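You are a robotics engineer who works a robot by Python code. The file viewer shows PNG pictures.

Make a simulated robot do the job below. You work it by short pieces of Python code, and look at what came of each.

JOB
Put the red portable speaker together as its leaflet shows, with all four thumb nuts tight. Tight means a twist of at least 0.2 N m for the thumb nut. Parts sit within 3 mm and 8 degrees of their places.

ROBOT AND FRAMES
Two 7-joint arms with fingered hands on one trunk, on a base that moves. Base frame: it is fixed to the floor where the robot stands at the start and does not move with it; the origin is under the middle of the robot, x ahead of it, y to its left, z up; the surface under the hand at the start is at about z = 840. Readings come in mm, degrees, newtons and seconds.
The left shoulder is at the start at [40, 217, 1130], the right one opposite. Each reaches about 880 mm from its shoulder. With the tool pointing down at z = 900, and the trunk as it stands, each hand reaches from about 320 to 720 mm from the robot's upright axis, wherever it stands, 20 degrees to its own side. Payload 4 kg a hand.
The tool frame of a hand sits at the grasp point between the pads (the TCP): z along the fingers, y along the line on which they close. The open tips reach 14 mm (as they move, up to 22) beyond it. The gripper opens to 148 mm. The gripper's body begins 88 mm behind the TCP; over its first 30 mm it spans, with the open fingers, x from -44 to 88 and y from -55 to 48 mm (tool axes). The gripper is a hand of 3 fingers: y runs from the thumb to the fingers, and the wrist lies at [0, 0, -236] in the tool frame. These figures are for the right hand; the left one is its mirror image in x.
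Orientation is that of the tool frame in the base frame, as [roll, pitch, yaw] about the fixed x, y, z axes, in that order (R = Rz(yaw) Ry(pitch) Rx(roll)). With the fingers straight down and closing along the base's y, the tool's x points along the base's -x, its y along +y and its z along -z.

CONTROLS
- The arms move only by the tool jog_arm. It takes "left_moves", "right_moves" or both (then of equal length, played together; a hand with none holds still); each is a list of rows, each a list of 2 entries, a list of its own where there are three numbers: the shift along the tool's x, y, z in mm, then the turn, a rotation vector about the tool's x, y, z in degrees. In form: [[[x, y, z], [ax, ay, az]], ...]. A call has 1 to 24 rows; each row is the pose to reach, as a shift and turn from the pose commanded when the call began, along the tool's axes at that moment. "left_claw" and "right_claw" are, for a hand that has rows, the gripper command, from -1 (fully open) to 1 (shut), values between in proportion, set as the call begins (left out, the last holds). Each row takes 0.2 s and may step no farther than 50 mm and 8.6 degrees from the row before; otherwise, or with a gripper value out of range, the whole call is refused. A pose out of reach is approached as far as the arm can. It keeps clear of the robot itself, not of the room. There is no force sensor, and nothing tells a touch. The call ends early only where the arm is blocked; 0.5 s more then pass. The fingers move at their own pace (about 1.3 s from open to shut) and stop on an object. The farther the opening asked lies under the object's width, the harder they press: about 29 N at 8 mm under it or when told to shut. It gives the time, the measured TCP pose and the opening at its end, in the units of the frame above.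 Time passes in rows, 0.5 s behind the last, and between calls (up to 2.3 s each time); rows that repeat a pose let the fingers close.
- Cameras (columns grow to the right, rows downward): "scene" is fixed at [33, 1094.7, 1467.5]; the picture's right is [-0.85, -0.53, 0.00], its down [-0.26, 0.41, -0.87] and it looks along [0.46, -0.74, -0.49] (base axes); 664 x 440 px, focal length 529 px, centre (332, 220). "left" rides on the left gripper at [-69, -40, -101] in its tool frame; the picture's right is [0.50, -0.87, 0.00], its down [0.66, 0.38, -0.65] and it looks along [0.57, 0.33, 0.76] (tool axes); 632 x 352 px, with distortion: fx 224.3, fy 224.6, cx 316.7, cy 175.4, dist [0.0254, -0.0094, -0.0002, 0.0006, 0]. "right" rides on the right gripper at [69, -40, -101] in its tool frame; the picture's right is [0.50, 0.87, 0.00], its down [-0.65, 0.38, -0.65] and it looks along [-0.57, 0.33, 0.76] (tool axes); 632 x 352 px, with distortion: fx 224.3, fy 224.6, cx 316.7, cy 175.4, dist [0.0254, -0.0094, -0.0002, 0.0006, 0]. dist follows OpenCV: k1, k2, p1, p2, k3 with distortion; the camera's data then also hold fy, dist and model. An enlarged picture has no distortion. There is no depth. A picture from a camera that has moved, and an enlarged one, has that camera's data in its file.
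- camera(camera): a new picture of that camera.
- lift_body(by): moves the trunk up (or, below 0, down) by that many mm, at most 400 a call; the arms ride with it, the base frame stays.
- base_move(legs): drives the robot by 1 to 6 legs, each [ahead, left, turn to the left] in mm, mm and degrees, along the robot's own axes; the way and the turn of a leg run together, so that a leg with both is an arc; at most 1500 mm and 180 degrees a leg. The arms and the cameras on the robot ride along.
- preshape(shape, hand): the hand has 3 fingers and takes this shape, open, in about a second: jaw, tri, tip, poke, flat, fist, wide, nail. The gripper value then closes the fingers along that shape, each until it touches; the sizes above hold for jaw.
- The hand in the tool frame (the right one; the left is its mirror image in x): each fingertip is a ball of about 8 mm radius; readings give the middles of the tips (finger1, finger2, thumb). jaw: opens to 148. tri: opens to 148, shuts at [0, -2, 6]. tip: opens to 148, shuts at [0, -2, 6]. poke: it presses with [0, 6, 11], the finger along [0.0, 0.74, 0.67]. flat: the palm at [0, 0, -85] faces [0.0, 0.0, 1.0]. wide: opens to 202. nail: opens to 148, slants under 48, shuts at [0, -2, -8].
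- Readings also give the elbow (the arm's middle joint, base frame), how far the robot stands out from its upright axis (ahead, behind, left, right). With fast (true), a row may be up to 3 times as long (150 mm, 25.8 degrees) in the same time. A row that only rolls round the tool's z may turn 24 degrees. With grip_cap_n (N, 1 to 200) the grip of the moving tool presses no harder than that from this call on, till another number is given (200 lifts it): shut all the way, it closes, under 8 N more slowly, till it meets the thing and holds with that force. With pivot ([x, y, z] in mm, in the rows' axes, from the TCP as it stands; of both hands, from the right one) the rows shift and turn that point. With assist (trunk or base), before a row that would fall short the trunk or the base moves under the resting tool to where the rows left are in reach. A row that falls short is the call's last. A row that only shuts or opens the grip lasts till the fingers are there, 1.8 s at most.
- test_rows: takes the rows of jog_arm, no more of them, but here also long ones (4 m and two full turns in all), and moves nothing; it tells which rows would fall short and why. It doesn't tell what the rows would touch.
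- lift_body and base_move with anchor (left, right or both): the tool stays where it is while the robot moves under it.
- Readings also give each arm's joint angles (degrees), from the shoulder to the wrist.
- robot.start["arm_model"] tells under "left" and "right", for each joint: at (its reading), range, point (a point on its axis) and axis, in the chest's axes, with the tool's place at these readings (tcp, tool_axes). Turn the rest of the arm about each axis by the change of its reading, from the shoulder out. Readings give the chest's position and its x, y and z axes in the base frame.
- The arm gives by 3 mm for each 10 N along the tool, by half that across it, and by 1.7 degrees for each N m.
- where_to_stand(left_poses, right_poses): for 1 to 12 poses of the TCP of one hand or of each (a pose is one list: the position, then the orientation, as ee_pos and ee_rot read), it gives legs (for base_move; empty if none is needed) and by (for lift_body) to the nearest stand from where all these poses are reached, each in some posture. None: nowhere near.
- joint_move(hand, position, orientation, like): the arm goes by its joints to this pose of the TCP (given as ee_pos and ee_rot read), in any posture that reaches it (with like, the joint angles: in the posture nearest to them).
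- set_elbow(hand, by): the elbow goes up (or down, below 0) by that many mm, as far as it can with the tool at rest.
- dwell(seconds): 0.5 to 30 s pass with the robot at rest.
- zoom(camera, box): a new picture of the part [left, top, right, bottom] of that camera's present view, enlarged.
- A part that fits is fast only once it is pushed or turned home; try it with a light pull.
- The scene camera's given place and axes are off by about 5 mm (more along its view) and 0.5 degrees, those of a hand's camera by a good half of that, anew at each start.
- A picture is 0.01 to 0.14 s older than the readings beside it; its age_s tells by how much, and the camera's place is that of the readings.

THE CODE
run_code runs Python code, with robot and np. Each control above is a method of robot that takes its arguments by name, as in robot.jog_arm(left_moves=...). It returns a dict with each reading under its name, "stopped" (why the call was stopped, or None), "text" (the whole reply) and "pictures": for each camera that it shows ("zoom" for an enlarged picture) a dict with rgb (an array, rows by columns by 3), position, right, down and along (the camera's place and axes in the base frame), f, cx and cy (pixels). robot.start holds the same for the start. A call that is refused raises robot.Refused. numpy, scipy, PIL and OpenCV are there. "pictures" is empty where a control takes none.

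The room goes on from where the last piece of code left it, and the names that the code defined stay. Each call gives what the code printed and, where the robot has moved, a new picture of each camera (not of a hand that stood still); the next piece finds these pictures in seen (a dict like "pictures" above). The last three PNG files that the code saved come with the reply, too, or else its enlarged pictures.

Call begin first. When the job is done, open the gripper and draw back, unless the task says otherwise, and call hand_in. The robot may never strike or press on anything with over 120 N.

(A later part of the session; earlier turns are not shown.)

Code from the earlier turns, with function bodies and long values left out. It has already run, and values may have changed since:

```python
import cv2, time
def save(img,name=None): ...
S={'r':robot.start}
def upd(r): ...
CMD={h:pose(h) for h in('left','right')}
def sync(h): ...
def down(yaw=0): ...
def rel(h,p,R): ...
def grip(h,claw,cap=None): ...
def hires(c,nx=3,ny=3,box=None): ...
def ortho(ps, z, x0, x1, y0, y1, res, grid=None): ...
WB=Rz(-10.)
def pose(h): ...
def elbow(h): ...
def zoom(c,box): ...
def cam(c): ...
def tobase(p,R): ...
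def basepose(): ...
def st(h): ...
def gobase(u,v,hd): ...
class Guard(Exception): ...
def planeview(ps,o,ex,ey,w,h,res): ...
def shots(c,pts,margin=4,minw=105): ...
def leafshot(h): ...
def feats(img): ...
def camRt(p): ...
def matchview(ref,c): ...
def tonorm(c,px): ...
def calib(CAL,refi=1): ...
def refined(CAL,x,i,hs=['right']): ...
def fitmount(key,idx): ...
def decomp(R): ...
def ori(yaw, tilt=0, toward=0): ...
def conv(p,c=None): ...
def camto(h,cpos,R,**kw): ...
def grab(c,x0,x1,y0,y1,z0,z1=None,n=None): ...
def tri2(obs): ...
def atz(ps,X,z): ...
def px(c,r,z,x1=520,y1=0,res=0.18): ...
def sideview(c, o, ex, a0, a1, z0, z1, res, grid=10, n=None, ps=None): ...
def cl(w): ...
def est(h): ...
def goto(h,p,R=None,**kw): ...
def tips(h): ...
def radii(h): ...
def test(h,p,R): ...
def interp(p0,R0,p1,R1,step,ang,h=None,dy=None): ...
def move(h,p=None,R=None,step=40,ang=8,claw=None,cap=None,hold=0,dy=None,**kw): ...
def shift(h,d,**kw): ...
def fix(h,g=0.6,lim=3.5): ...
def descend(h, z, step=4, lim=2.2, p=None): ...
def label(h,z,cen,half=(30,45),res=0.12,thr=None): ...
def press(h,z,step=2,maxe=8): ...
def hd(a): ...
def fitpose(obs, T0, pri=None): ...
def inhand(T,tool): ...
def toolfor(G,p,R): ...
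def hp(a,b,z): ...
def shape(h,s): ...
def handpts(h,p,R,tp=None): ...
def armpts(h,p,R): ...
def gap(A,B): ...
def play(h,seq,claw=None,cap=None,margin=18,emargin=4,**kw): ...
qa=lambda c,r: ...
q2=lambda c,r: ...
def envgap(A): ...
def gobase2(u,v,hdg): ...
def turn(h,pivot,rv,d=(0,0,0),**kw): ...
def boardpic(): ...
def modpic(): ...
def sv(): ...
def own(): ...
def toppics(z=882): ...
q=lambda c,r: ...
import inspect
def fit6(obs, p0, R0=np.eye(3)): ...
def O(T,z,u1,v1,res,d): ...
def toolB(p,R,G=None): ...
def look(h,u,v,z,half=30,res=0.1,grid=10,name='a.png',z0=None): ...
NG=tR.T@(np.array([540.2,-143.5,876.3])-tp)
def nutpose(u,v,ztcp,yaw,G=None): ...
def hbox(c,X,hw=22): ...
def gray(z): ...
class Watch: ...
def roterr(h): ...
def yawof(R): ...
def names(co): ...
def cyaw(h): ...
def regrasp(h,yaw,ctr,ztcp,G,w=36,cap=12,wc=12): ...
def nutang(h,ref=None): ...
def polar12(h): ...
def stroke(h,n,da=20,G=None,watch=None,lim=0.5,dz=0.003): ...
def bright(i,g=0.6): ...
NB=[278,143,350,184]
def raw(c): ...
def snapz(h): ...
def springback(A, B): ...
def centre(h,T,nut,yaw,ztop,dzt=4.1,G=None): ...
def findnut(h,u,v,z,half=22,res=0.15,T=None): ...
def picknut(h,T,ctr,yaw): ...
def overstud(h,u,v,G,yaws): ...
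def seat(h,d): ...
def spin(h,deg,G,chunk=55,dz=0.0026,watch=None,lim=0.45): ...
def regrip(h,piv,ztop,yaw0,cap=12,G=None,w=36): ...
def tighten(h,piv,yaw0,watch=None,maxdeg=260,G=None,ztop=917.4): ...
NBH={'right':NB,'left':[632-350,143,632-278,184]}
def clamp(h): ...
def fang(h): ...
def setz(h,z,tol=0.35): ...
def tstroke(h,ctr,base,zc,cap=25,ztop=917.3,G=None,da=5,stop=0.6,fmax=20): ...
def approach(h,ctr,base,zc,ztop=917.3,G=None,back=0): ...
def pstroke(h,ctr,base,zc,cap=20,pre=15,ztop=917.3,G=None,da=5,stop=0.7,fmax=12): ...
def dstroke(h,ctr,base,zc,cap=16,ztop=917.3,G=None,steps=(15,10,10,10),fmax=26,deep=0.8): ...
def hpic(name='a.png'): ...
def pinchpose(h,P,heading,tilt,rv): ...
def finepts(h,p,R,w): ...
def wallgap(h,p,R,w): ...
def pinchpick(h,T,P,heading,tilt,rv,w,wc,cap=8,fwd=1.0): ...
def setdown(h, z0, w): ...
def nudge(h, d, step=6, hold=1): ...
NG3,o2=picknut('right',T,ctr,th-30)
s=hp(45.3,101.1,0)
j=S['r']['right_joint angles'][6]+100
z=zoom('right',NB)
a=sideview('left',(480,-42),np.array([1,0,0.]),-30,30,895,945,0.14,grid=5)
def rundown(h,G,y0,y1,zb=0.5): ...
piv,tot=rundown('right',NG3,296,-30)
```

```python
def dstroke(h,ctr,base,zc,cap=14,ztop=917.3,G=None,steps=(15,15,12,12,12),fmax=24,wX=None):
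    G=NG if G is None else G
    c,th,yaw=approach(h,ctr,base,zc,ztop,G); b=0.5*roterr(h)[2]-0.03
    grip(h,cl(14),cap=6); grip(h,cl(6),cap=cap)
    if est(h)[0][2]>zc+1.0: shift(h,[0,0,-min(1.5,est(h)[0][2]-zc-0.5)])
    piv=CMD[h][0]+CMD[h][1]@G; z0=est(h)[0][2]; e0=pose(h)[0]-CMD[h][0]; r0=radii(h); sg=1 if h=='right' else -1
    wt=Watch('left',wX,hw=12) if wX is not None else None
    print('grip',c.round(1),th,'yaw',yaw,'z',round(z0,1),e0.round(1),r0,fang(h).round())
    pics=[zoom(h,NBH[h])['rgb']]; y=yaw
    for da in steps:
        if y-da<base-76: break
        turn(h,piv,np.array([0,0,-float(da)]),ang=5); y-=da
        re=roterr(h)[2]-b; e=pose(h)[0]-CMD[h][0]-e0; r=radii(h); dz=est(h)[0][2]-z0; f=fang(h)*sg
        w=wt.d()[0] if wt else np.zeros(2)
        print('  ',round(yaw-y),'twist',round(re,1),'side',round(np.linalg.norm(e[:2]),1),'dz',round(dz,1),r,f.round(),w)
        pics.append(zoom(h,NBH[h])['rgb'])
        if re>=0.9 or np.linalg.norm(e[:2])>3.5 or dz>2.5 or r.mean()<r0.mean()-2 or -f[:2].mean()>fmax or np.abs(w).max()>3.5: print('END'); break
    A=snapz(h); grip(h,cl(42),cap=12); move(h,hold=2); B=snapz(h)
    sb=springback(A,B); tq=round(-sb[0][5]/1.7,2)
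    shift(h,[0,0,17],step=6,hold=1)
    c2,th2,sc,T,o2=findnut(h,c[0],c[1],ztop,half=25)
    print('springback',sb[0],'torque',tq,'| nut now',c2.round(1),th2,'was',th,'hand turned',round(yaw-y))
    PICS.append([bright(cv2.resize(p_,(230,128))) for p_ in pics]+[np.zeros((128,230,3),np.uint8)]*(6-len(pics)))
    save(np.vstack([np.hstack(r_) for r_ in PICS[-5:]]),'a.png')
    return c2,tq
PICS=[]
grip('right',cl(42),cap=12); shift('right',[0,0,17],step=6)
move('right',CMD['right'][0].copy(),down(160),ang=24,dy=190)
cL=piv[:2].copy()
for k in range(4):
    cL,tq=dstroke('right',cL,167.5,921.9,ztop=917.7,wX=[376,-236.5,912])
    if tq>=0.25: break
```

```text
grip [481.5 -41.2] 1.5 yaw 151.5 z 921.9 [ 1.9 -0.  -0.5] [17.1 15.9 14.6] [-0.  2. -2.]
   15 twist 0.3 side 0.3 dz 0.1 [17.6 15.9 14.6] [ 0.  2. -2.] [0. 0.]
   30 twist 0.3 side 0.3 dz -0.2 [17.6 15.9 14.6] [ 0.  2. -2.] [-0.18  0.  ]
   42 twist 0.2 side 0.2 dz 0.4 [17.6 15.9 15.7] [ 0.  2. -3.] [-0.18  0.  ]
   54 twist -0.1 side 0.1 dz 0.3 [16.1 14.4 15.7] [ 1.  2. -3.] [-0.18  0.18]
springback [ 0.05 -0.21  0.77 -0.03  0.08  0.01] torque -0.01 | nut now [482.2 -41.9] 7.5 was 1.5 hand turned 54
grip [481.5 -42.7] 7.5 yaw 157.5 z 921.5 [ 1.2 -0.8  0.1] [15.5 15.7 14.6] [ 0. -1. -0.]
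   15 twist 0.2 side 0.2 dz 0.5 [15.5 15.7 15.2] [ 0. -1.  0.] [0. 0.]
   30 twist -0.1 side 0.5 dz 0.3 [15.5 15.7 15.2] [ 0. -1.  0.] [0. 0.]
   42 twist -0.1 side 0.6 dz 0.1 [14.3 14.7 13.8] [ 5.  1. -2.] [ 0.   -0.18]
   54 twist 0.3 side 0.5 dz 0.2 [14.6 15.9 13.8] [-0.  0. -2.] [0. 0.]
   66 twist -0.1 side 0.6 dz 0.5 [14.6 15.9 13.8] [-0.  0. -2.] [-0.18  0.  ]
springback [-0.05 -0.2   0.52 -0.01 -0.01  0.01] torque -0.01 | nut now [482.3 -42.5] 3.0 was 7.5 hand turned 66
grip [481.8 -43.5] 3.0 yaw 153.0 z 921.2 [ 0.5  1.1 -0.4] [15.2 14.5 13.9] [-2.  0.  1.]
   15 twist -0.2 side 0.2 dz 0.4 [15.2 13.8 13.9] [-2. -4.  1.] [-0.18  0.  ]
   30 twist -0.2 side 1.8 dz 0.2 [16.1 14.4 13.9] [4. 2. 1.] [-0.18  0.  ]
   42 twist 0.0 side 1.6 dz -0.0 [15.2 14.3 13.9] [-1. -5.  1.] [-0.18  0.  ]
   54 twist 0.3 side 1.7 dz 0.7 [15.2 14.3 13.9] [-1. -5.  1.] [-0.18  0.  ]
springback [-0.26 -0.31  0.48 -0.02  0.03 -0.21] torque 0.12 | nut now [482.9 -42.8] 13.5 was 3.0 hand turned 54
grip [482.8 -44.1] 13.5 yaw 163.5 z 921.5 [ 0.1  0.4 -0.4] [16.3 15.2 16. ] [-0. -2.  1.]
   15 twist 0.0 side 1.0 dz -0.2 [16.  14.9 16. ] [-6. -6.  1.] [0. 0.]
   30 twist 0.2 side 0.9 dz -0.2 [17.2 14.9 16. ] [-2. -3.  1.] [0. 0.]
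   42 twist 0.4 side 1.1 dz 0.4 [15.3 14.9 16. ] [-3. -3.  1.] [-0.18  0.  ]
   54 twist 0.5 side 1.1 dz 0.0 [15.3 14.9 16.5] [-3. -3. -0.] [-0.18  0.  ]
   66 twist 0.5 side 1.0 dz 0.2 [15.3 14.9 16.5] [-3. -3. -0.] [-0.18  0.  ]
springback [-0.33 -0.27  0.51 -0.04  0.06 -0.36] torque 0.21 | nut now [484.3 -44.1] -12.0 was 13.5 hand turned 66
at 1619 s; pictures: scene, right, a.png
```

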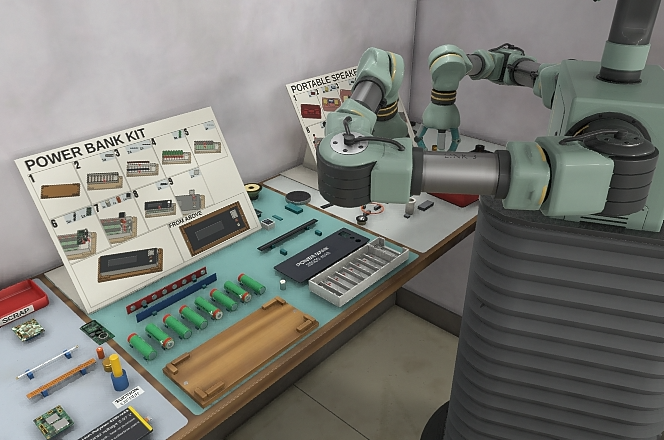

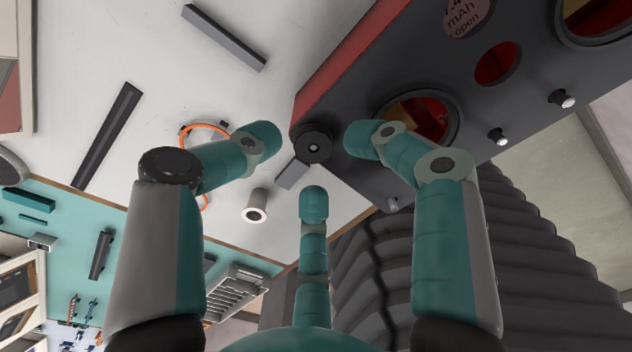

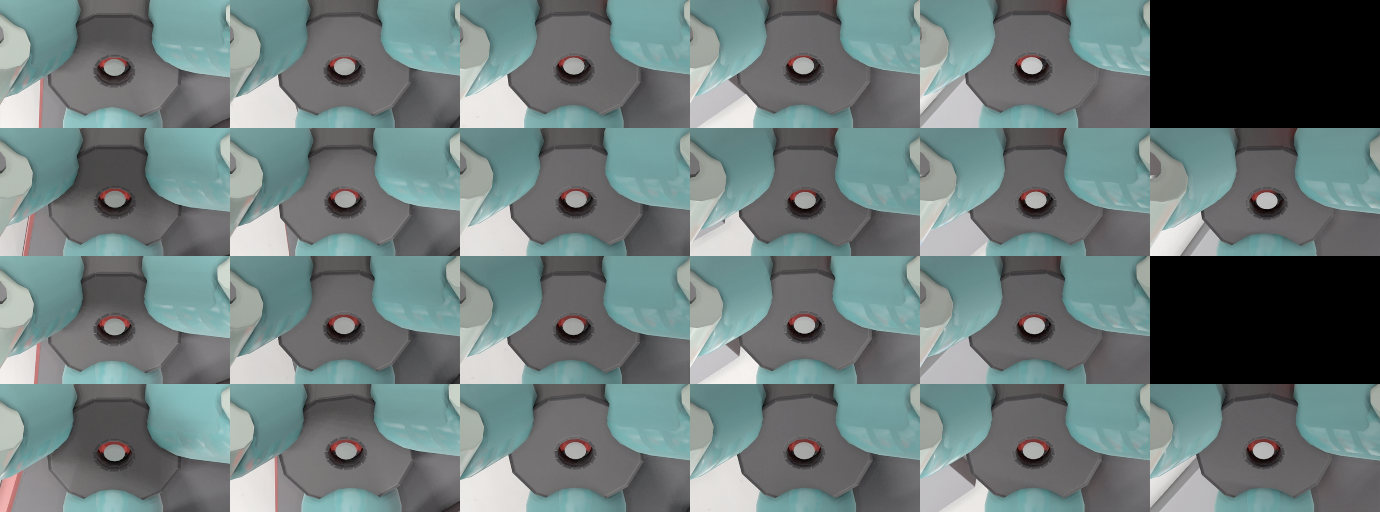

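```python
for k in range(3):
    cL,tq=dstroke('right',cL,167.5,921.9,ztop=917.5,wX=[376,-236.5,912])
    if tq>=0.3: break
```

```text
grip [484.8 -45. ] -13.5 yaw 138.0 z 922.4 [ 0.9  1.1 -0.8] [15.7 17.2 14.6] [ 1.  0. -2.]
   15 twist 0.1 side 0.6 dz 0.5 [16.6 17.3 14.6] [ -9. -14.  -2.] [-0.36  0.18]
   30 twist 0.5 side 1.2 dz 0.9 [15.2 18.8 14.6] [-10. -17.  -2.] [-0.54  0.36]
   42 twist -0.2 side 2.3 dz 2.1 [ 7.5 12.5  3.2] [62. 62. 14.] [ 2.18 -2.18]
END
springback [ 1.12  1.05 -0.2   0.22  0.05 -0.18] torque 0.11 | nut now [478.7 -33.9] -12.0 was -13.5 hand turned 42
Traceback (most recent call last):
  File "code185", line 2, in <module>
    cL,tq=dstroke('right',cL,167.5,921.9,ztop=917.5,wX=[376,-236.5,912])
          ~~~~~~~^^^^^^^^^^^^^^^^^^^^^^^^^^^^^^^^^^^^^^^^^^^^^^^^^^^^^^^
  File "code184", line 3, in dstroke
    c,th,yaw=approach(h,ctr,base,zc,ztop,G); b=0.5*roterr(h)[2]-0.03
             ~~~~~~~~^^^^^^^^^^^^^^^^^^^^^^
  File "code165", line 7, in approach
    assert sc>0.6,(c,ctr,sc)
           ^^^^^^
AssertionError: (array([470.27, -22.88]), array([478.72, -33.93]), 0.39)
at 1639 s; pictures: scene, right, a.png
```

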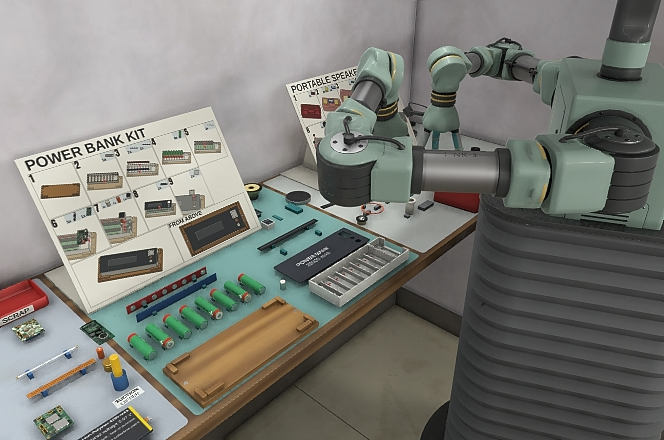

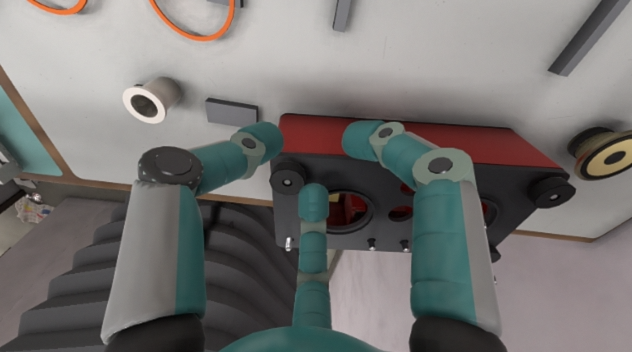

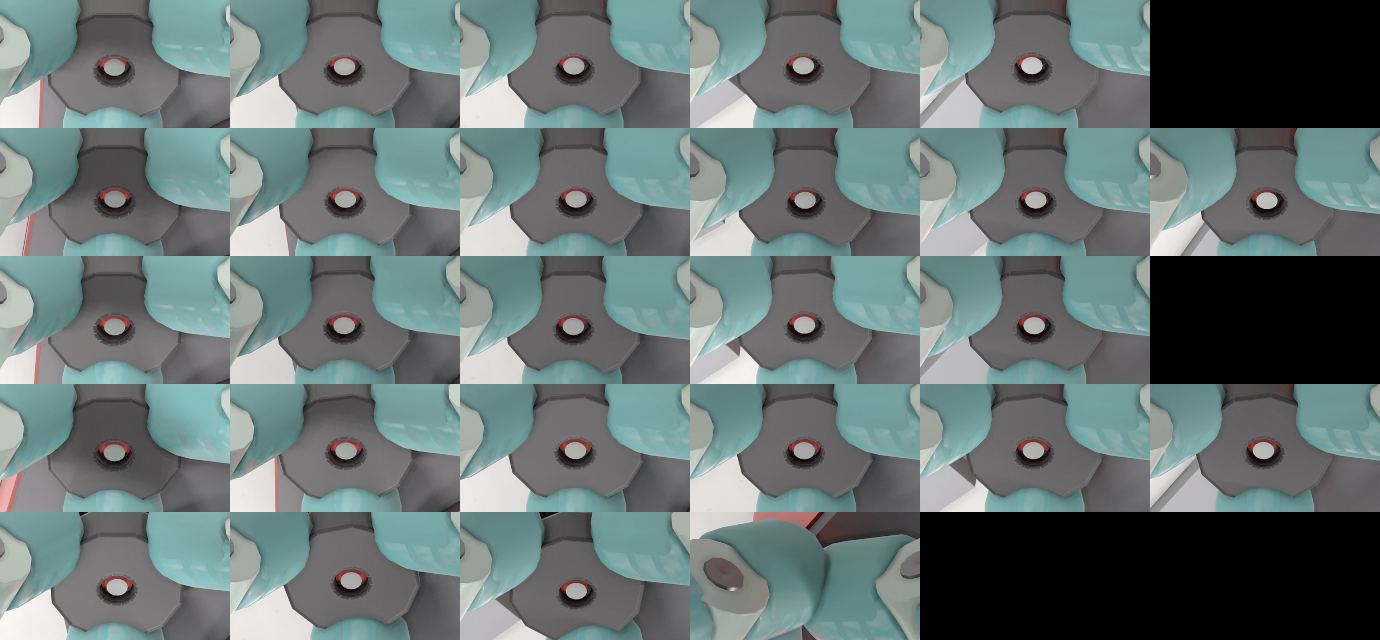

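```python
shift('right',[0,0,30],step=10)
move('right',[455,-40,985],down(185),claw=-1,hold=1); fix('right'); st('right')
T5=grab('right',330,520,-260,20,895,920)
save(bright(ortho(T5,904.4,315,525,-280,30,0.3,grid=20)),'a.png'); print(T5[0]['position'])
print(findnut('right',465,-22,917.3,half=32)[:3])
```

```text
right pos [458.03 -39.57 985.6 ] yaw -175.2 err [2.1  0.6  0.56] [ 0.02 -0.09 -0.08] open 147.4 j [90.2, 68.9, -75.8, 141.4, -121.5, 122.7, -39.3] elb [ 458. -318. 1173.]
[ 525.5     4.69 1085.78]
(array([448.7 , -19.25]), np.float64(-13.5), 0.93)
at 1641 s; pictures: scene, right, a.png
```

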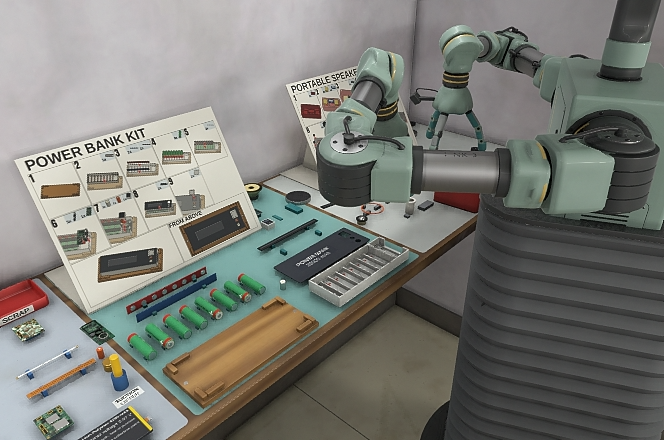

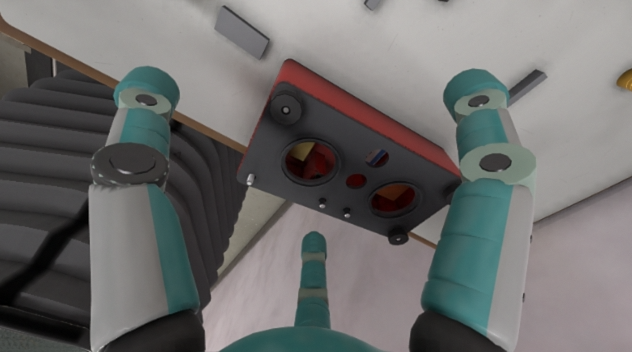

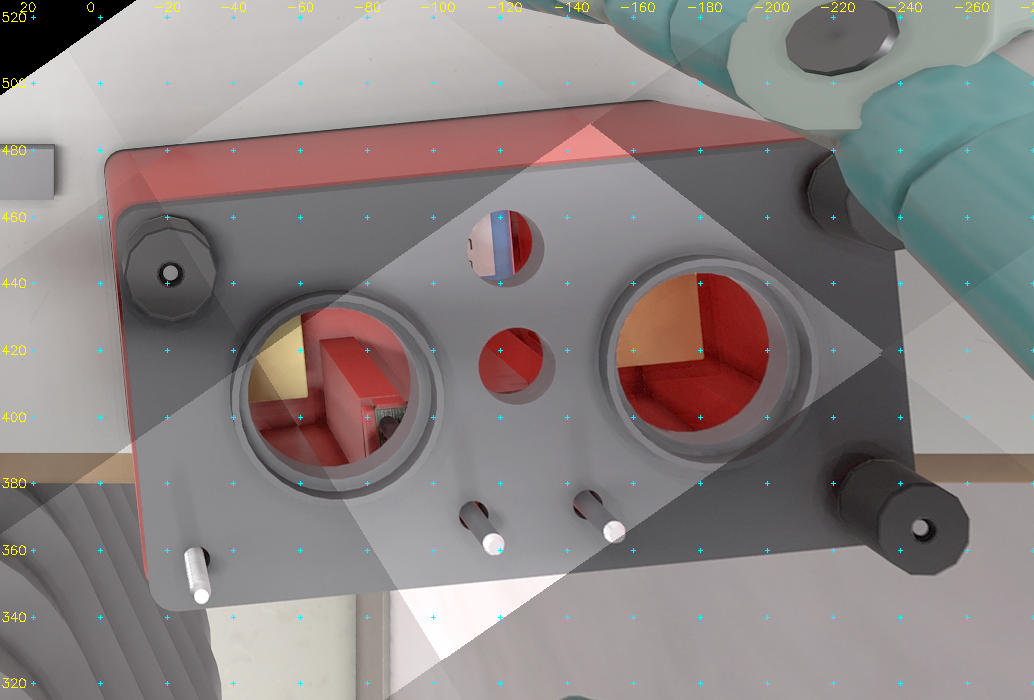

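```python
HC=np.array([412.5,-124.5,0]); HY=5.7
def pinchholes(h='right'):
    pg=hp(24,0,0)
    move(h,[pg[0],pg[1],945],down(90+HY),claw=cl(88),cap=10,hold=1,step=25); fix(h); st(h)
    T=grab(h,HC[0]-60,HC[0]+65,HC[1]-100,HC[1]+100,900,910)
    im=ortho(T,904.4,HC[0]-75,HC[0]+85,HC[1]-125,HC[1]+125,0.25,grid=20)
    for q_ in (hp(3.4,0,0),hp(39,0,0)):
        cv2.circle(im,(int((HC[1]+125-q_[1])/0.25),int((HC[0]+85-q_[0])/0.25)),46,(0,255,0),1)
    save(bright(im),'a.png'); print(T[0]['tool'][0]); return T
print(test('right',hp(24,0,908),down(90+HY)))
T=pinchholes()
```

```text
right hand would fall short: row 2 (row 2: joint 4 at its end (1 is at the shoulder); short by 57.0 mm and 44.0 degrees; the last pose is in reach with the trunk moved by 50.0 mm; with assist the robot looks for a place from which the rows are in reach)
right fingertips at the last pose, as now bent (base frame): [[363.0, -263.0, 901.0], [374.0, -122.0, 901.0], [492.0, -202.0, 902.0]]
TEXT: ['right hand out of reach, approached as far as the arm can: row 8 (row 8: joint 4 at its end (1 is at the shoulder); short by 5.0 mm and 4.0 degrees)']
right pos [448.01 -91.6  959.9 ] yaw 129.1 err [11.63 30.52 14.9 ] [ 0.06  0.13 33.4 ] open 88.3 j [79.8, 80.0, -70.3, 144.6, -124.2, 119.8, 9.4] elb [ 409. -367. 1160.]
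Traceback (most recent call last):
  File "code187", line 4, in pinchholes
    move(h,[pg[0],pg[1],945],down(90+HY),claw=cl(88),cap=10,hold=1,step=25); fix(h); st(h)
    ~~~~^^^^^^^^^^^^^^^^^^^^^^^^^^^^^^^^^^^^^^^^^^^^^^^^^^^^^^^^^^^^^^^^^^^
  File "code25", line 18, in move
    return play(h,seq,claw,cap,**kw)
  File "code51", line 36, in play
    return _play(h,seq,claw,cap,**kw)
  File "code13", line 25, in play
    st(h);sync(h); raise Guard('fell short')
                   ^^^^^^^^^^^^^^^^^^^^^^^^^
Guard: fell short
at 1643 s; pictures: scene, right
```

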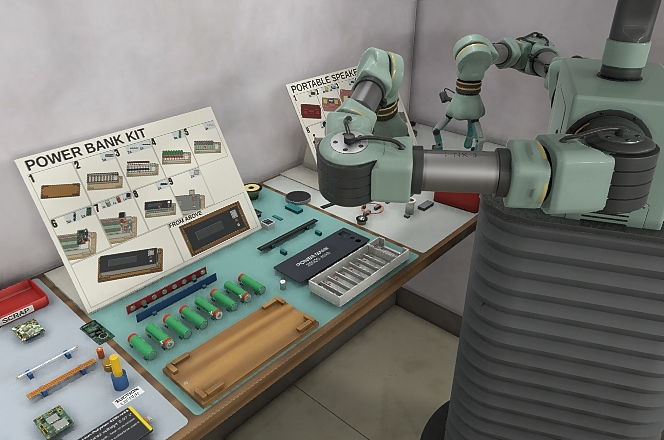

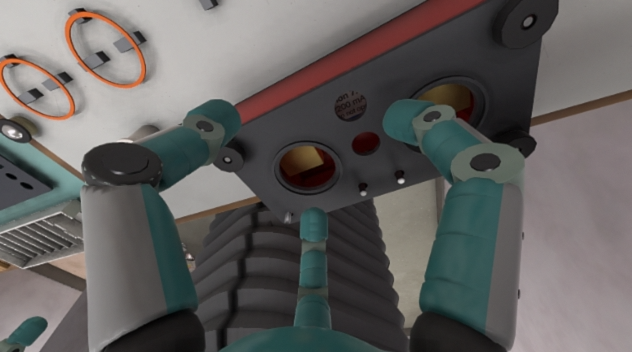

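```python
move('right',[520,-70,975],down(90),step=30,claw=cl(40),cap=10)
move('right',[620,-170,975],down(-10),step=30)
move('right',[700,-345,955],ori(-70,15,-40),step=30)
pD,RD=pinchpose('right',[832.9,-448.6,850.8],-45,42,26.6)
print(test('right',pD+[-25,25,45],RD))
move('right',pD+[-25,25,45],RD,step=25,hold=1,margin=5); fix('right'); st('right')
ctr,th,sc,T,o=findnut('right',832.9,-448.6,852.7,half=28); print(ctr,th,sc)
T2,im=look('right',830,-450,839,half=65,res=0.2,grid=10,name=None,z0=839); save(bright(im),'a.png'); save(o,'b.png'); print(T[0]['position'],T[0]['tool'][0])
```

```text
every row is in reach
right fingertips at the last pose, as now bent (base frame): [[741.0, -542.0, 897.0], [739.0, -581.0, 924.0], [702.0, -569.0, 897.0]]
right pos [ 811.36 -427.5   910.5 ] yaw -68.1 err [0.24 0.34 0.02] [-0.14  0.02  0.01] open 40.0 j [51.3, 74.4, -51.1, 66.7, -160.6, 79.8, 164.7] elb [ 421. -352. 1108.]
[ 833.45 -449.85] 12.0 0.96
[ 721.46 -335.34  930.29] [ 810.66 -428.06  911.12]
at 1656 s; pictures: scene, right, a.png, b.png
```

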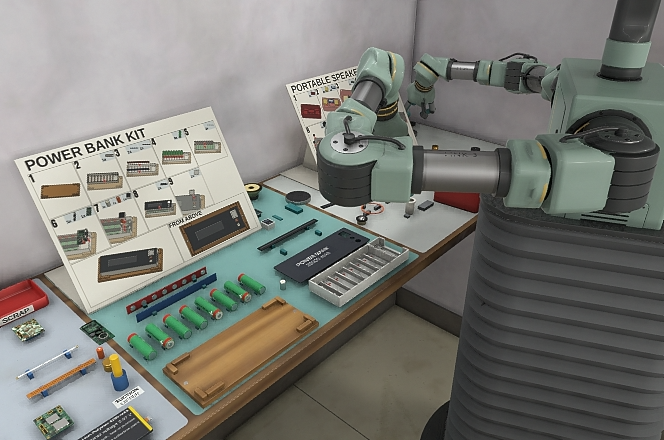

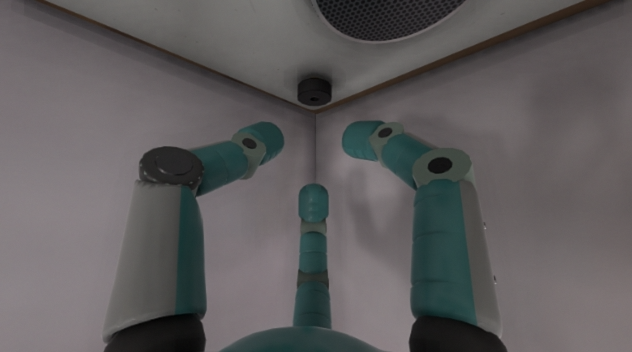

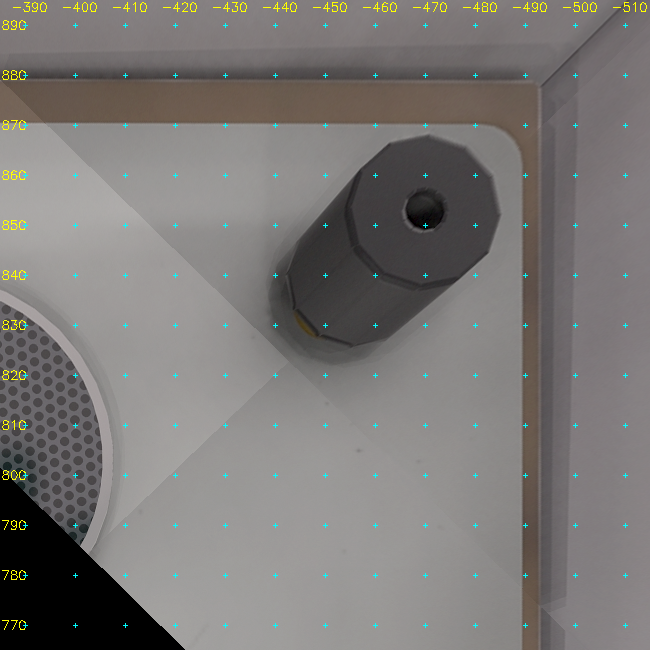

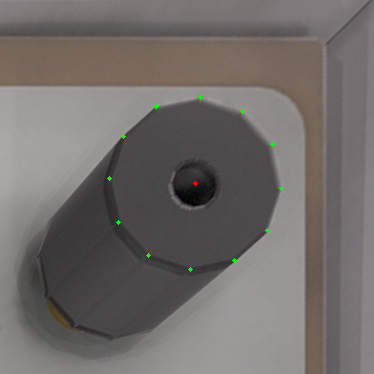

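```python
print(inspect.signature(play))
pD,RD=pinchpose('right',[833.9,-450.3,850.8],-45,42,26.6)
print(envgap(handpts('right',pD,RD)),wallgap('right',pD,RD,38),test('right',pD,RD))
_play0=play
def play(h,seq,claw=None,cap=None,**kw):
    if TIGHT[0]: kw.setdefault('margin',3)
    return _play0(h,seq,claw,cap,**kw)
TIGHT=[True]
pinchpick('right',T,[833.2,-449.6,850.8],-45,42,26.6,38,20,cap=9)
zD0=est('right')[0][2]
shift('right',[-4,4,14],step=5,hold=1); print(radii('right'))
save(bright(zoom('right',[250,100,380,172])['rgb']),'a.png')
```

```text
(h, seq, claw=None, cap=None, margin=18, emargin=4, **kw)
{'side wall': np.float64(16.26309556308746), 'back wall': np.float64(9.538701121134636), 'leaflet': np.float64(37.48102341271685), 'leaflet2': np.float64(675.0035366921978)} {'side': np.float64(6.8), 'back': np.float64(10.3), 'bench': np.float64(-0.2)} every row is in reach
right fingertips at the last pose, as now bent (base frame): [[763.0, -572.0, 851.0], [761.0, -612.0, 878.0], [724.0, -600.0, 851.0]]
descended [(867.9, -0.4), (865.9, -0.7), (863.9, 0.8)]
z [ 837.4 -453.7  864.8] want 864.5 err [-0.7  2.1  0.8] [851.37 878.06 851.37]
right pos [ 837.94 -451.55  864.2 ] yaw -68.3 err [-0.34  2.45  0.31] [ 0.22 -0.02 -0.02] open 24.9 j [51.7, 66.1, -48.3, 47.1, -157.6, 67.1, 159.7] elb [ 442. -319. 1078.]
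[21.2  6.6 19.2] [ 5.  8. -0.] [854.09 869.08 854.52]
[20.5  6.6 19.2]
at 1664 s; pictures: scene, right, b.png, a.png
```

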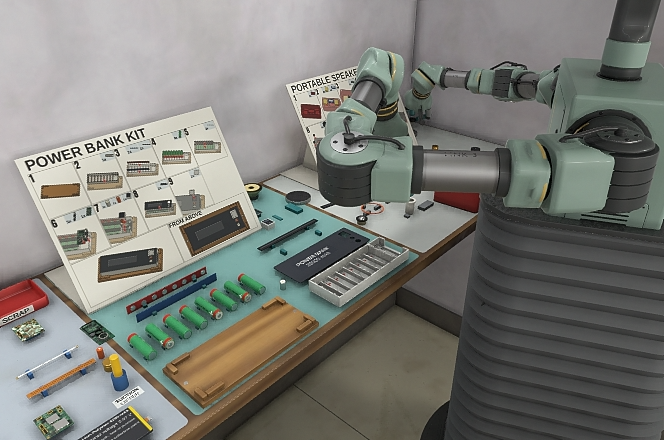

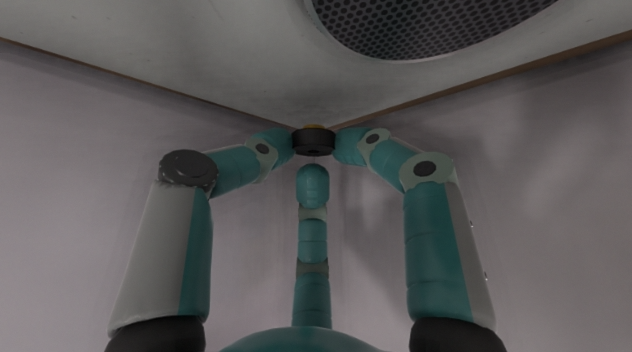

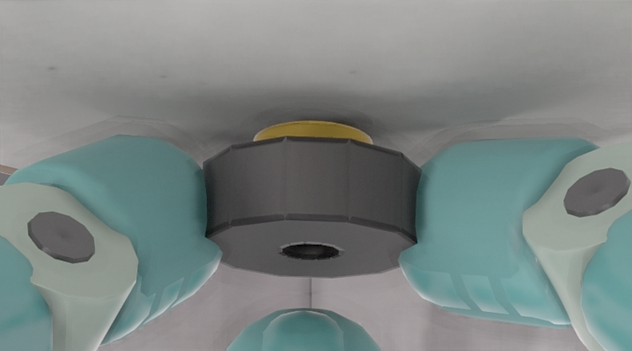

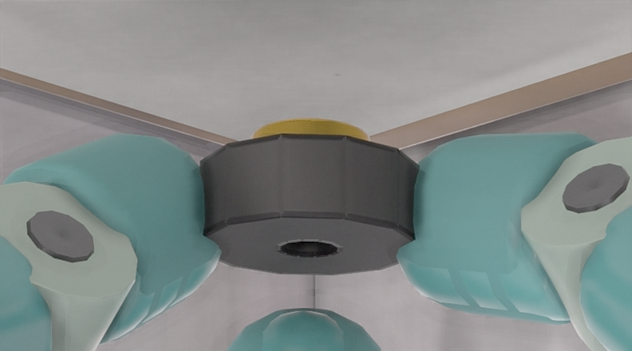

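```python
shift('right',[-8,8,14],step=6); st('right')
TIGHT[0]=False
for hdg in (-45,-35,-25):
    for P in ([720,-385],[735,-365]):
        p_,R_=pinchpose('right',[*P,880],hdg,42,26.6)
        print(hdg,P,envgap(handpts('right',p_,R_))['leaflet'].round(),test('right',p_,R_).split('\n')[0][:150])
```

```text
right pos [ 826.8  -439.61  891.9 ] yaw -68.3 err [0.52 2.4  0.01] [ 0.22 -0.02 -0.02] open 24.9 j [51.3, 70.7, -49.3, 57.7, -159.2, 74.2, 162.0] elb [ 432. -337. 1096.]
-45 [720, -385] 40.0 right hand would fall short: row 1 (row 1: joint 5, 7 at its end (1 is at the shoulder); short by 40.0 mm and 1.0 degrees; another posture of the arm 
-45 [735, -365] 18.0 right hand would fall short: row 1 (row 1: joint 5, 7 at its end (1 is at the shoulder); short by 47.0 mm and 0.0 degrees; another posture of the arm 
-35 [720, -385] 42.0 every row is in reach
-35 [735, -365] 21.0 every row is in reach
-25 [720, -385] 45.0 every row is in reach
-25 [735, -365] 24.0 every row is in reach
at 1666 s; pictures: scene, right
```

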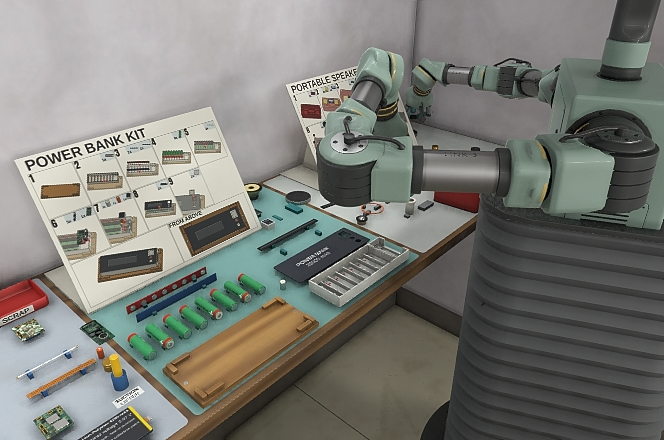

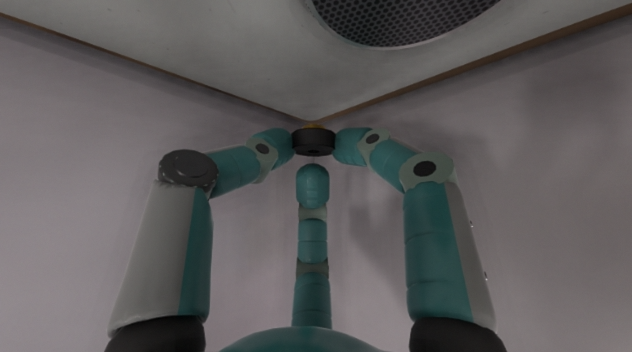

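```python
p_,R_=pinchpose('right',[800,-425,880],-38,42,26.6); move('right',p_,R_,step=12,ang=4,margin=8)
p_,R_=pinchpose('right',[722,-388,880],-34,42,26.6); move('right',p_,R_,step=14,ang=4,hold=1); st('right'); print(radii('right'))
nudge('right',[0,0,zD0+5-est('right')[0][2]])
for i in range(7):
    nudge('right',[0,0,-1.3],hold=0)
    if est('right')[0][2]<zD0+0.3 or est('right')[0][2]-CMD['right'][0][2]>3.5: break
print(est('right')[0],zD0,CMD['right'][0])
save(bright(zoom('right',[250,100,380,172])['rgb']),'b.png')
grip('right',cl(36),cap=6); move('right',hold=1)
nudge('right',[0,0,35]); st('right')
ctr,th,sc,T,o=findnut('right',722,-388,852.7,half=28); print(ctr,th,sc); save(o,'a.png')
```

```text
right pos [ 725.01 -388.71  893.9 ] yaw -57.4 err [-1.58  2.39  0.17] [ 0.17  0.17 -0.14] open 24.8 j [-23.8, 81.5, 16.0, 96.7, -161.5, 79.0, 171.8] elb [ 335. -407. 1114.]
Traceback (most recent call last):
  File "code25", line 18, in move
    return play(h,seq,claw,cap,**kw)
  File "code189", line 7, in play
    return _play0(h,seq,claw,cap,**kw)
  File "code51", line 36, in play
    return _play(h,seq,claw,cap,**kw)
  File "code13", line 29, in play
    if h=='right' and e2<-405 and e2<ev-2: st(h); raise Guard('elbow near wall')
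                                                  ^^^^^^^^^^^^^^^^^^^^^^^^^^^^^^
Guard: elbow near wall
at 1671 s; pictures: scene, right
```

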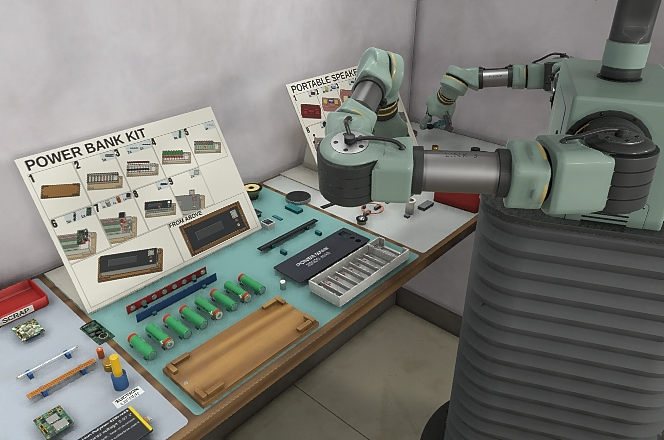

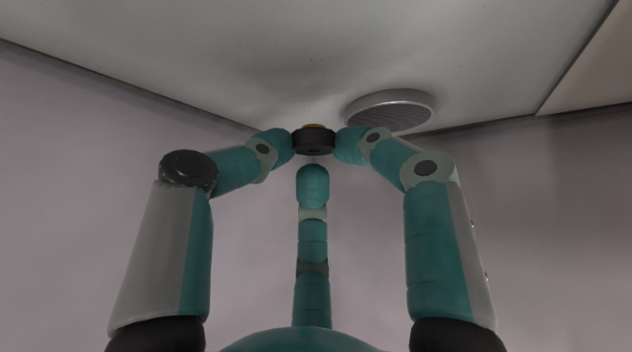

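```python
nudge('right',[0,0,zD0+5-est('right')[0][2]]); st('right')
for i in range(7):
    nudge('right',[0,0,-1.3],hold=0)
    if est('right')[0][2]<zD0+0.3 or est('right')[0][2]-CMD['right'][0][2]>3.5: break
print(est('right')[0],zD0,CMD['right'][0])
save(bright(zoom('right',[250,100,380,172])['rgb']),'b.png')
def gripraw(h,claw,cap,n=1):
    r=robot.jog_arm(**{h+'_moves':[[[0,0,0],[0,0,0]]]*n,h+'_claw':claw,'grip_cap_n':cap}); upd(r)
gripraw('right',cl(36),6)
nudge('right',[0,0,35]); st('right')
ctr,th,sc,T,o=findnut('right',722,-386,852.7,half=28); print(ctr,th,sc); save(o,'a.png')
```

```text
right pos [ 725.6  -390.33  868.5 ] yaw -57.4 err [-0.98  0.76 -0.43] [ 0.17  0.17 -0.14] open 24.8 j [-17.6, 79.4, 7.8, 95.2, -163.6, 76.7, 173.5] elb [ 333. -406. 1095.]
[ 726.72 -390.67  863.67] 864.3425904288445 [ 726.59 -391.09  863.73]
right pos [ 726.39 -389.58  897.2 ] yaw -57.4 err [-0.2   1.51 -1.53] [ 0.19  0.1  -0.08] open 35.6 j [-21.7, 80.5, 15.6, 96.7, -162.4, 80.6, 169.8] elb [ 334. -407. 1106.]
[ 719.4  -385.75] -6.0 0.9
at 1678 s; pictures: scene, right, b.png, a.png
```

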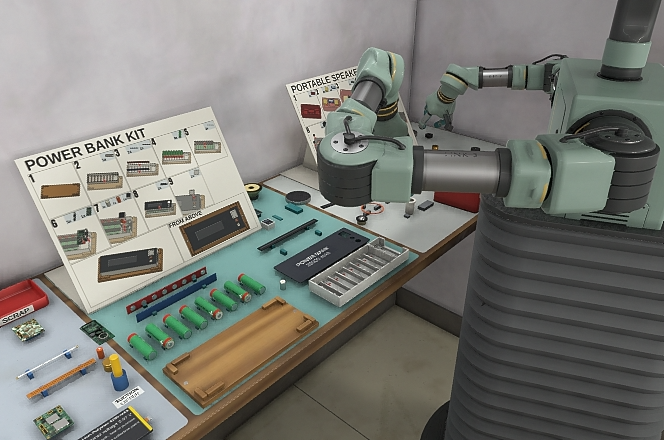

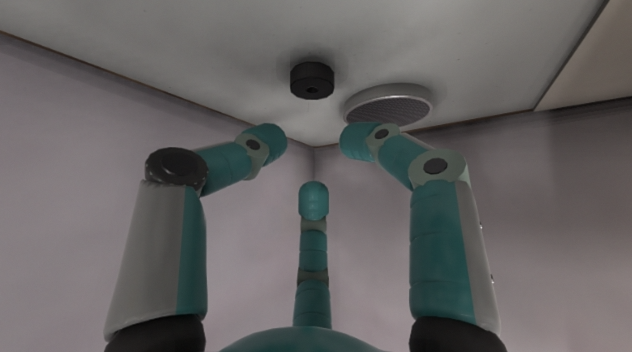

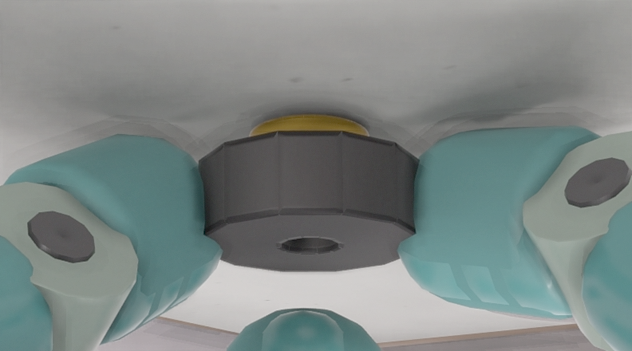

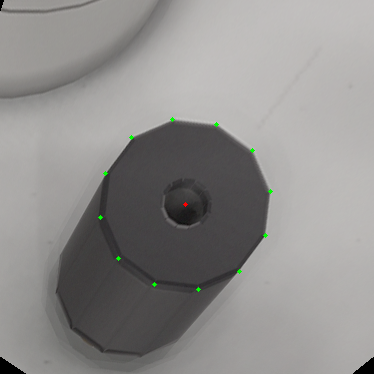

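```python
move('right',[722,-386,925],ori(-60,25,-34),step=15,ang=5,claw=cl(42),cap=10)
move('right',[719.4,-385.7,920],down(-36),ang=6)
move('right',[719.4,-385.7,888],hold=1,step=20); fix('right'); st('right')
ctr,th,sc,T,o=findnut('right',719.4,-385.7,852.7); print(ctr,th,sc)
assert sc>0.7
NG4,o2=picknut('right',T,ctr,th-30)
save(np.hstack([o,o2]),'a.png')
shift('right',[0,0,30],step=20)
move('right',[640,-280,930],down(0),step=25)
move('right',[585,-170,930],down(30),step=25)
move('right',[585,-170,866],step=20,hold=1); fix('right'); st('right')
descend('right',852.7+NG4[2]-0.8,step=2,lim=2.6)
grip('right',cl(40),cap=8); shift('right',[0,0,30],step=10,hold=1)
print(findnut('right',585,-170,852.7)[:3])
```

```text
right pos [ 719.55 -384.8   887.5 ] yaw -35.9 err [-0.01  0.5   0.12] [ 0.09 -0.02  0.04] open 41.9 j [-65.1, 113.2, 25.5, 45.7, -75.4, 81.8, 93.2] elb [ 453. -318. 1206.]
[ 720.55 -386.2 ] -6.0 0.95
TEXT: ['right hand out of reach, approached as far as the arm can: row 2 (row 2: joint 1 at its end (1 is at the shoulder); short by 4.0 mm and 0.0 degrees)']
right pos [ 719.2  -385.67  869.8 ] yaw -36.2 err [-1.25  0.8   3.8 ] [-0.04 -0.22 -0.2 ] open 41.9 j [-65.9, 120.8, 1.5, 44.6, -45.1, 71.2, 87.7] elb [ 477. -289. 1218.]
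Traceback (most recent call last):
  File "code25", line 18, in move
    return play(h,seq,claw,cap,**kw)
  File "code189", line 7, in play
    return _play0(h,seq,claw,cap,**kw)
  File "code51", line 36, in play
    return _play(h,seq,claw,cap,**kw)
  File "code13", line 25, in play
    st(h);sync(h); raise Guard('fell short')
                   ^^^^^^^^^^^^^^^^^^^^^^^^^
Guard: fell short
at 1688 s; pictures: scene, right, 4273_zoom.png
```

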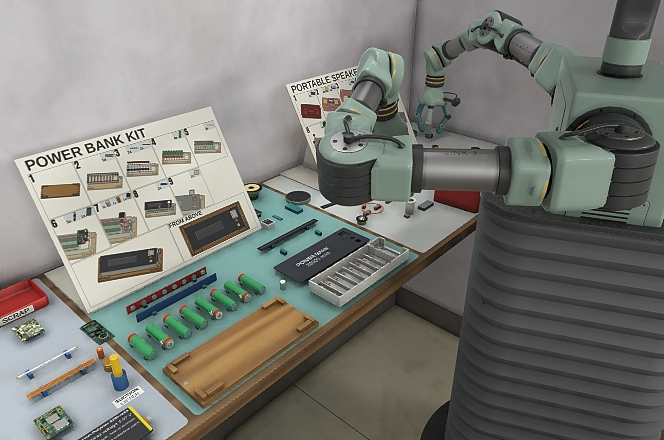

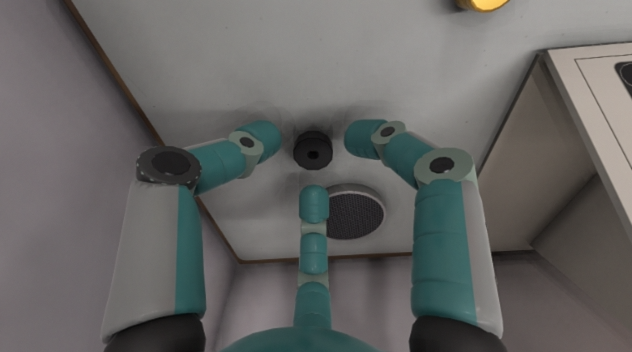

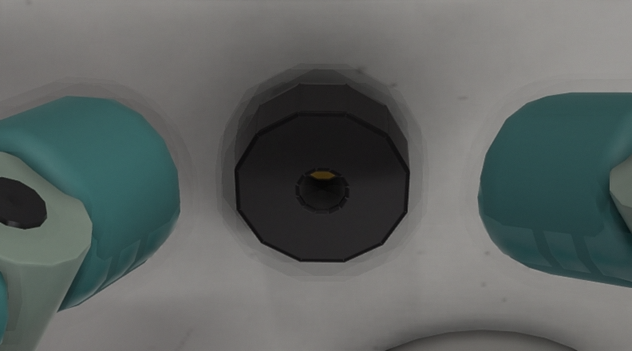

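```python
move('right',[700,-365,960],step=25); st('right')
move('right',[640,-250,1060],down(0),step=30); st('right')
move('right',[600,-130,1090],down(30),step=30); st('right')
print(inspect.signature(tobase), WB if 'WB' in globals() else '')
```

```text
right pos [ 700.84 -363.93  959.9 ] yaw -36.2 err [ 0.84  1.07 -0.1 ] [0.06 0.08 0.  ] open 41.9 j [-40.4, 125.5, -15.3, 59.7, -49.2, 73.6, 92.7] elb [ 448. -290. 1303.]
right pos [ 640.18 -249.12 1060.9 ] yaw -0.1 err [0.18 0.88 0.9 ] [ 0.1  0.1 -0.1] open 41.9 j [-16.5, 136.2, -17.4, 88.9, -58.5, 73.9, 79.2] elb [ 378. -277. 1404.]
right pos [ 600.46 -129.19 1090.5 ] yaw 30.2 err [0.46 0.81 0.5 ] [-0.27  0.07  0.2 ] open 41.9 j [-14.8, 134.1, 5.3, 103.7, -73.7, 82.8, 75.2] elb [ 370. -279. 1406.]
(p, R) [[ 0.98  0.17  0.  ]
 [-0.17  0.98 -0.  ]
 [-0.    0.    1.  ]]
at 1694 s; pictures: scene, right
```

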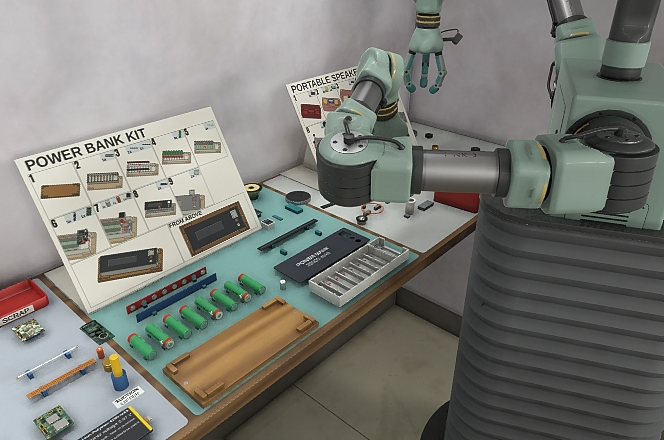

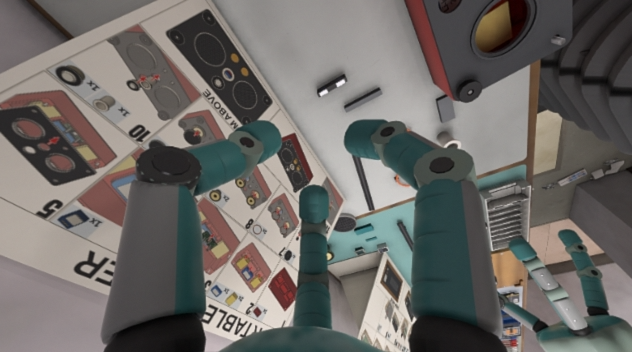

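```python
move('right',[570,-90,1060],down(40),step=30); st('right')
pp,rr=tobase(np.array([570.,-90,1060]),down(40)); print(pp,rr)
try:
    r=robot.joint_move(hand='right',position=[float(x) for x in pp],orientation=[float(x) for x in rr],like=[95,65,-75,112,-132,135,60]); upd(r); print(r['stopped'],r['text'][:300])
except robot.Refused as e: print('refused',e)
sync('right'); st('right')
```

```text
right pos [ 570.7   -88.85 1061.1 ] yaw 40.3 err [0.7  1.15 1.1 ] [ 0.13 -0.15  0.3 ] open 41.9 j [-17.3, 134.2, 9.1, 113.6, -74.8, 75.3, 79.1] elb [ 378. -272. 1403.]
[545.7120832269349, -187.61215904124901, 1060.0] [179.99999999999997, 0.0, -150.0]
None clock: 1699.8
left_ee_pos: [481.8, 139.9, 1008.9]
left_ee_rot: [172.8, -19.0, -58.9]
left_opening: 147.2
left_shape: jaw
left_fingertips: [[-70.6, 40.5, 6.2], [71.4, 41.3, 5.8], [0.0, -81.5, 6.1]]
left_joint angles: [88.0, 17.5, -74.4, 109.5, -117.7, 101.9, 75.7]
left_elbow: [375.2, 477.8, 1160.4]
r
right pos [ 569.78  -90.53 1060.7 ] yaw 39.8 err [0. 0. 0.] [0. 0. 0.] open 41.9 j [85.0, 68.0, -56.3, 113.6, -150.8, 160.7, 51.2] elb [ 460. -313. 1169.]
at 1700 s; pictures: scene, right
```

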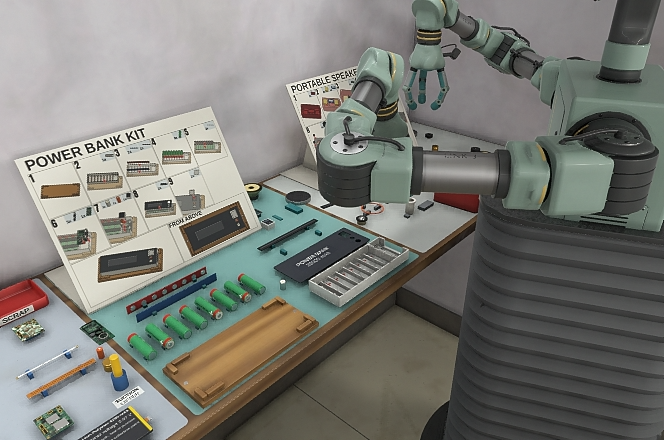

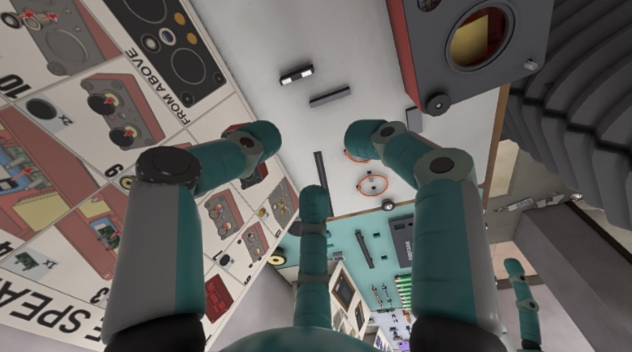

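```python
move('right',[610,-150,975],down(20),step=30)
move('right',[700,-355,950],down(-6),step=30); st('right')
move('right',[720,-386,888],hold=1,step=20); fix('right'); st('right')
ctr,th,sc,T,o=findnut('right',720,-386,852.7); print(ctr,th,sc)
assert sc>0.7
NG4,o2=picknut('right',T,ctr,th)
save(np.hstack([o,o2]),'a.png')
shift('right',[0,0,30],step=20)
move('right',[650,-280,930],down(10),step=25)
move('right',[590,-170,930],down(30),step=25)
move('right',[590,-170,866],step=20,hold=1); fix('right'); st('right')
descend('right',852.7+NG4[2]-0.8,step=2,lim=2.6)
grip('right',cl(40),cap=8); shift('right',[0,0,30],step=10,hold=1)
print(findnut('right',590,-170,852.7)[:3])
```

```text
right pos [ 701.18 -354.32  949.  ] yaw -5.8 err [ 1.18  0.68 -1.  ] [0.24 0.38 0.2 ] open 41.9 j [67.3, 76.3, -51.3, 60.8, -148.1, 127.4, 56.4] elb [ 422. -355. 1140.]
right pos [ 720.33 -385.17  887.7 ] yaw -5.7 err [-0.31  0.36  0.08] [0.04 0.16 0.08] open 41.9 j [63.3, 70.4, -49.5, 44.2, -145.2, 115.4, 52.0] elb [ 442. -329. 1116.]
[ 720.4  -386.35] -7.5 0.95
descended [(863.7, 1.6), (861.4, 1.0), (859.1, 0.3), (856.8, 0.4)]
right pos [ 720.98 -385.97  857.3 ] yaw -7.6 err [1.   0.7  0.55] [ 0.07 -0.21 -0.1 ] open 23.4 j [57.8, 69.5, -46.7, 43.2, -141.9, 109.8, 56.3] elb [ 446. -330. 1102.]
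[17.7 18.  17.3]
in hand [0.18 0.83 3.28] -7.5 0.85 [17.7 18.  17.3]
right pos [ 590.96 -169.76  866.1 ] yaw 29.9 err [0.14 0.04 0.35] [ 0.04  0.16 -0.02] open 23.2 j [44.1, 79.4, -48.4, 110.3, -133.0, 108.0, 78.2] elb [ 397. -376. 1115.]
descended [(864.0, -0.2), (862.2, 0.5), (860.5, 0.4), (858.7, 0.6), (856.9, 0.4), (855.2, 0.5)]
(array([ 590.85, -169.75]), np.float64(0.0), 0.96)
at 1728 s; pictures: scene, right, a.png
```

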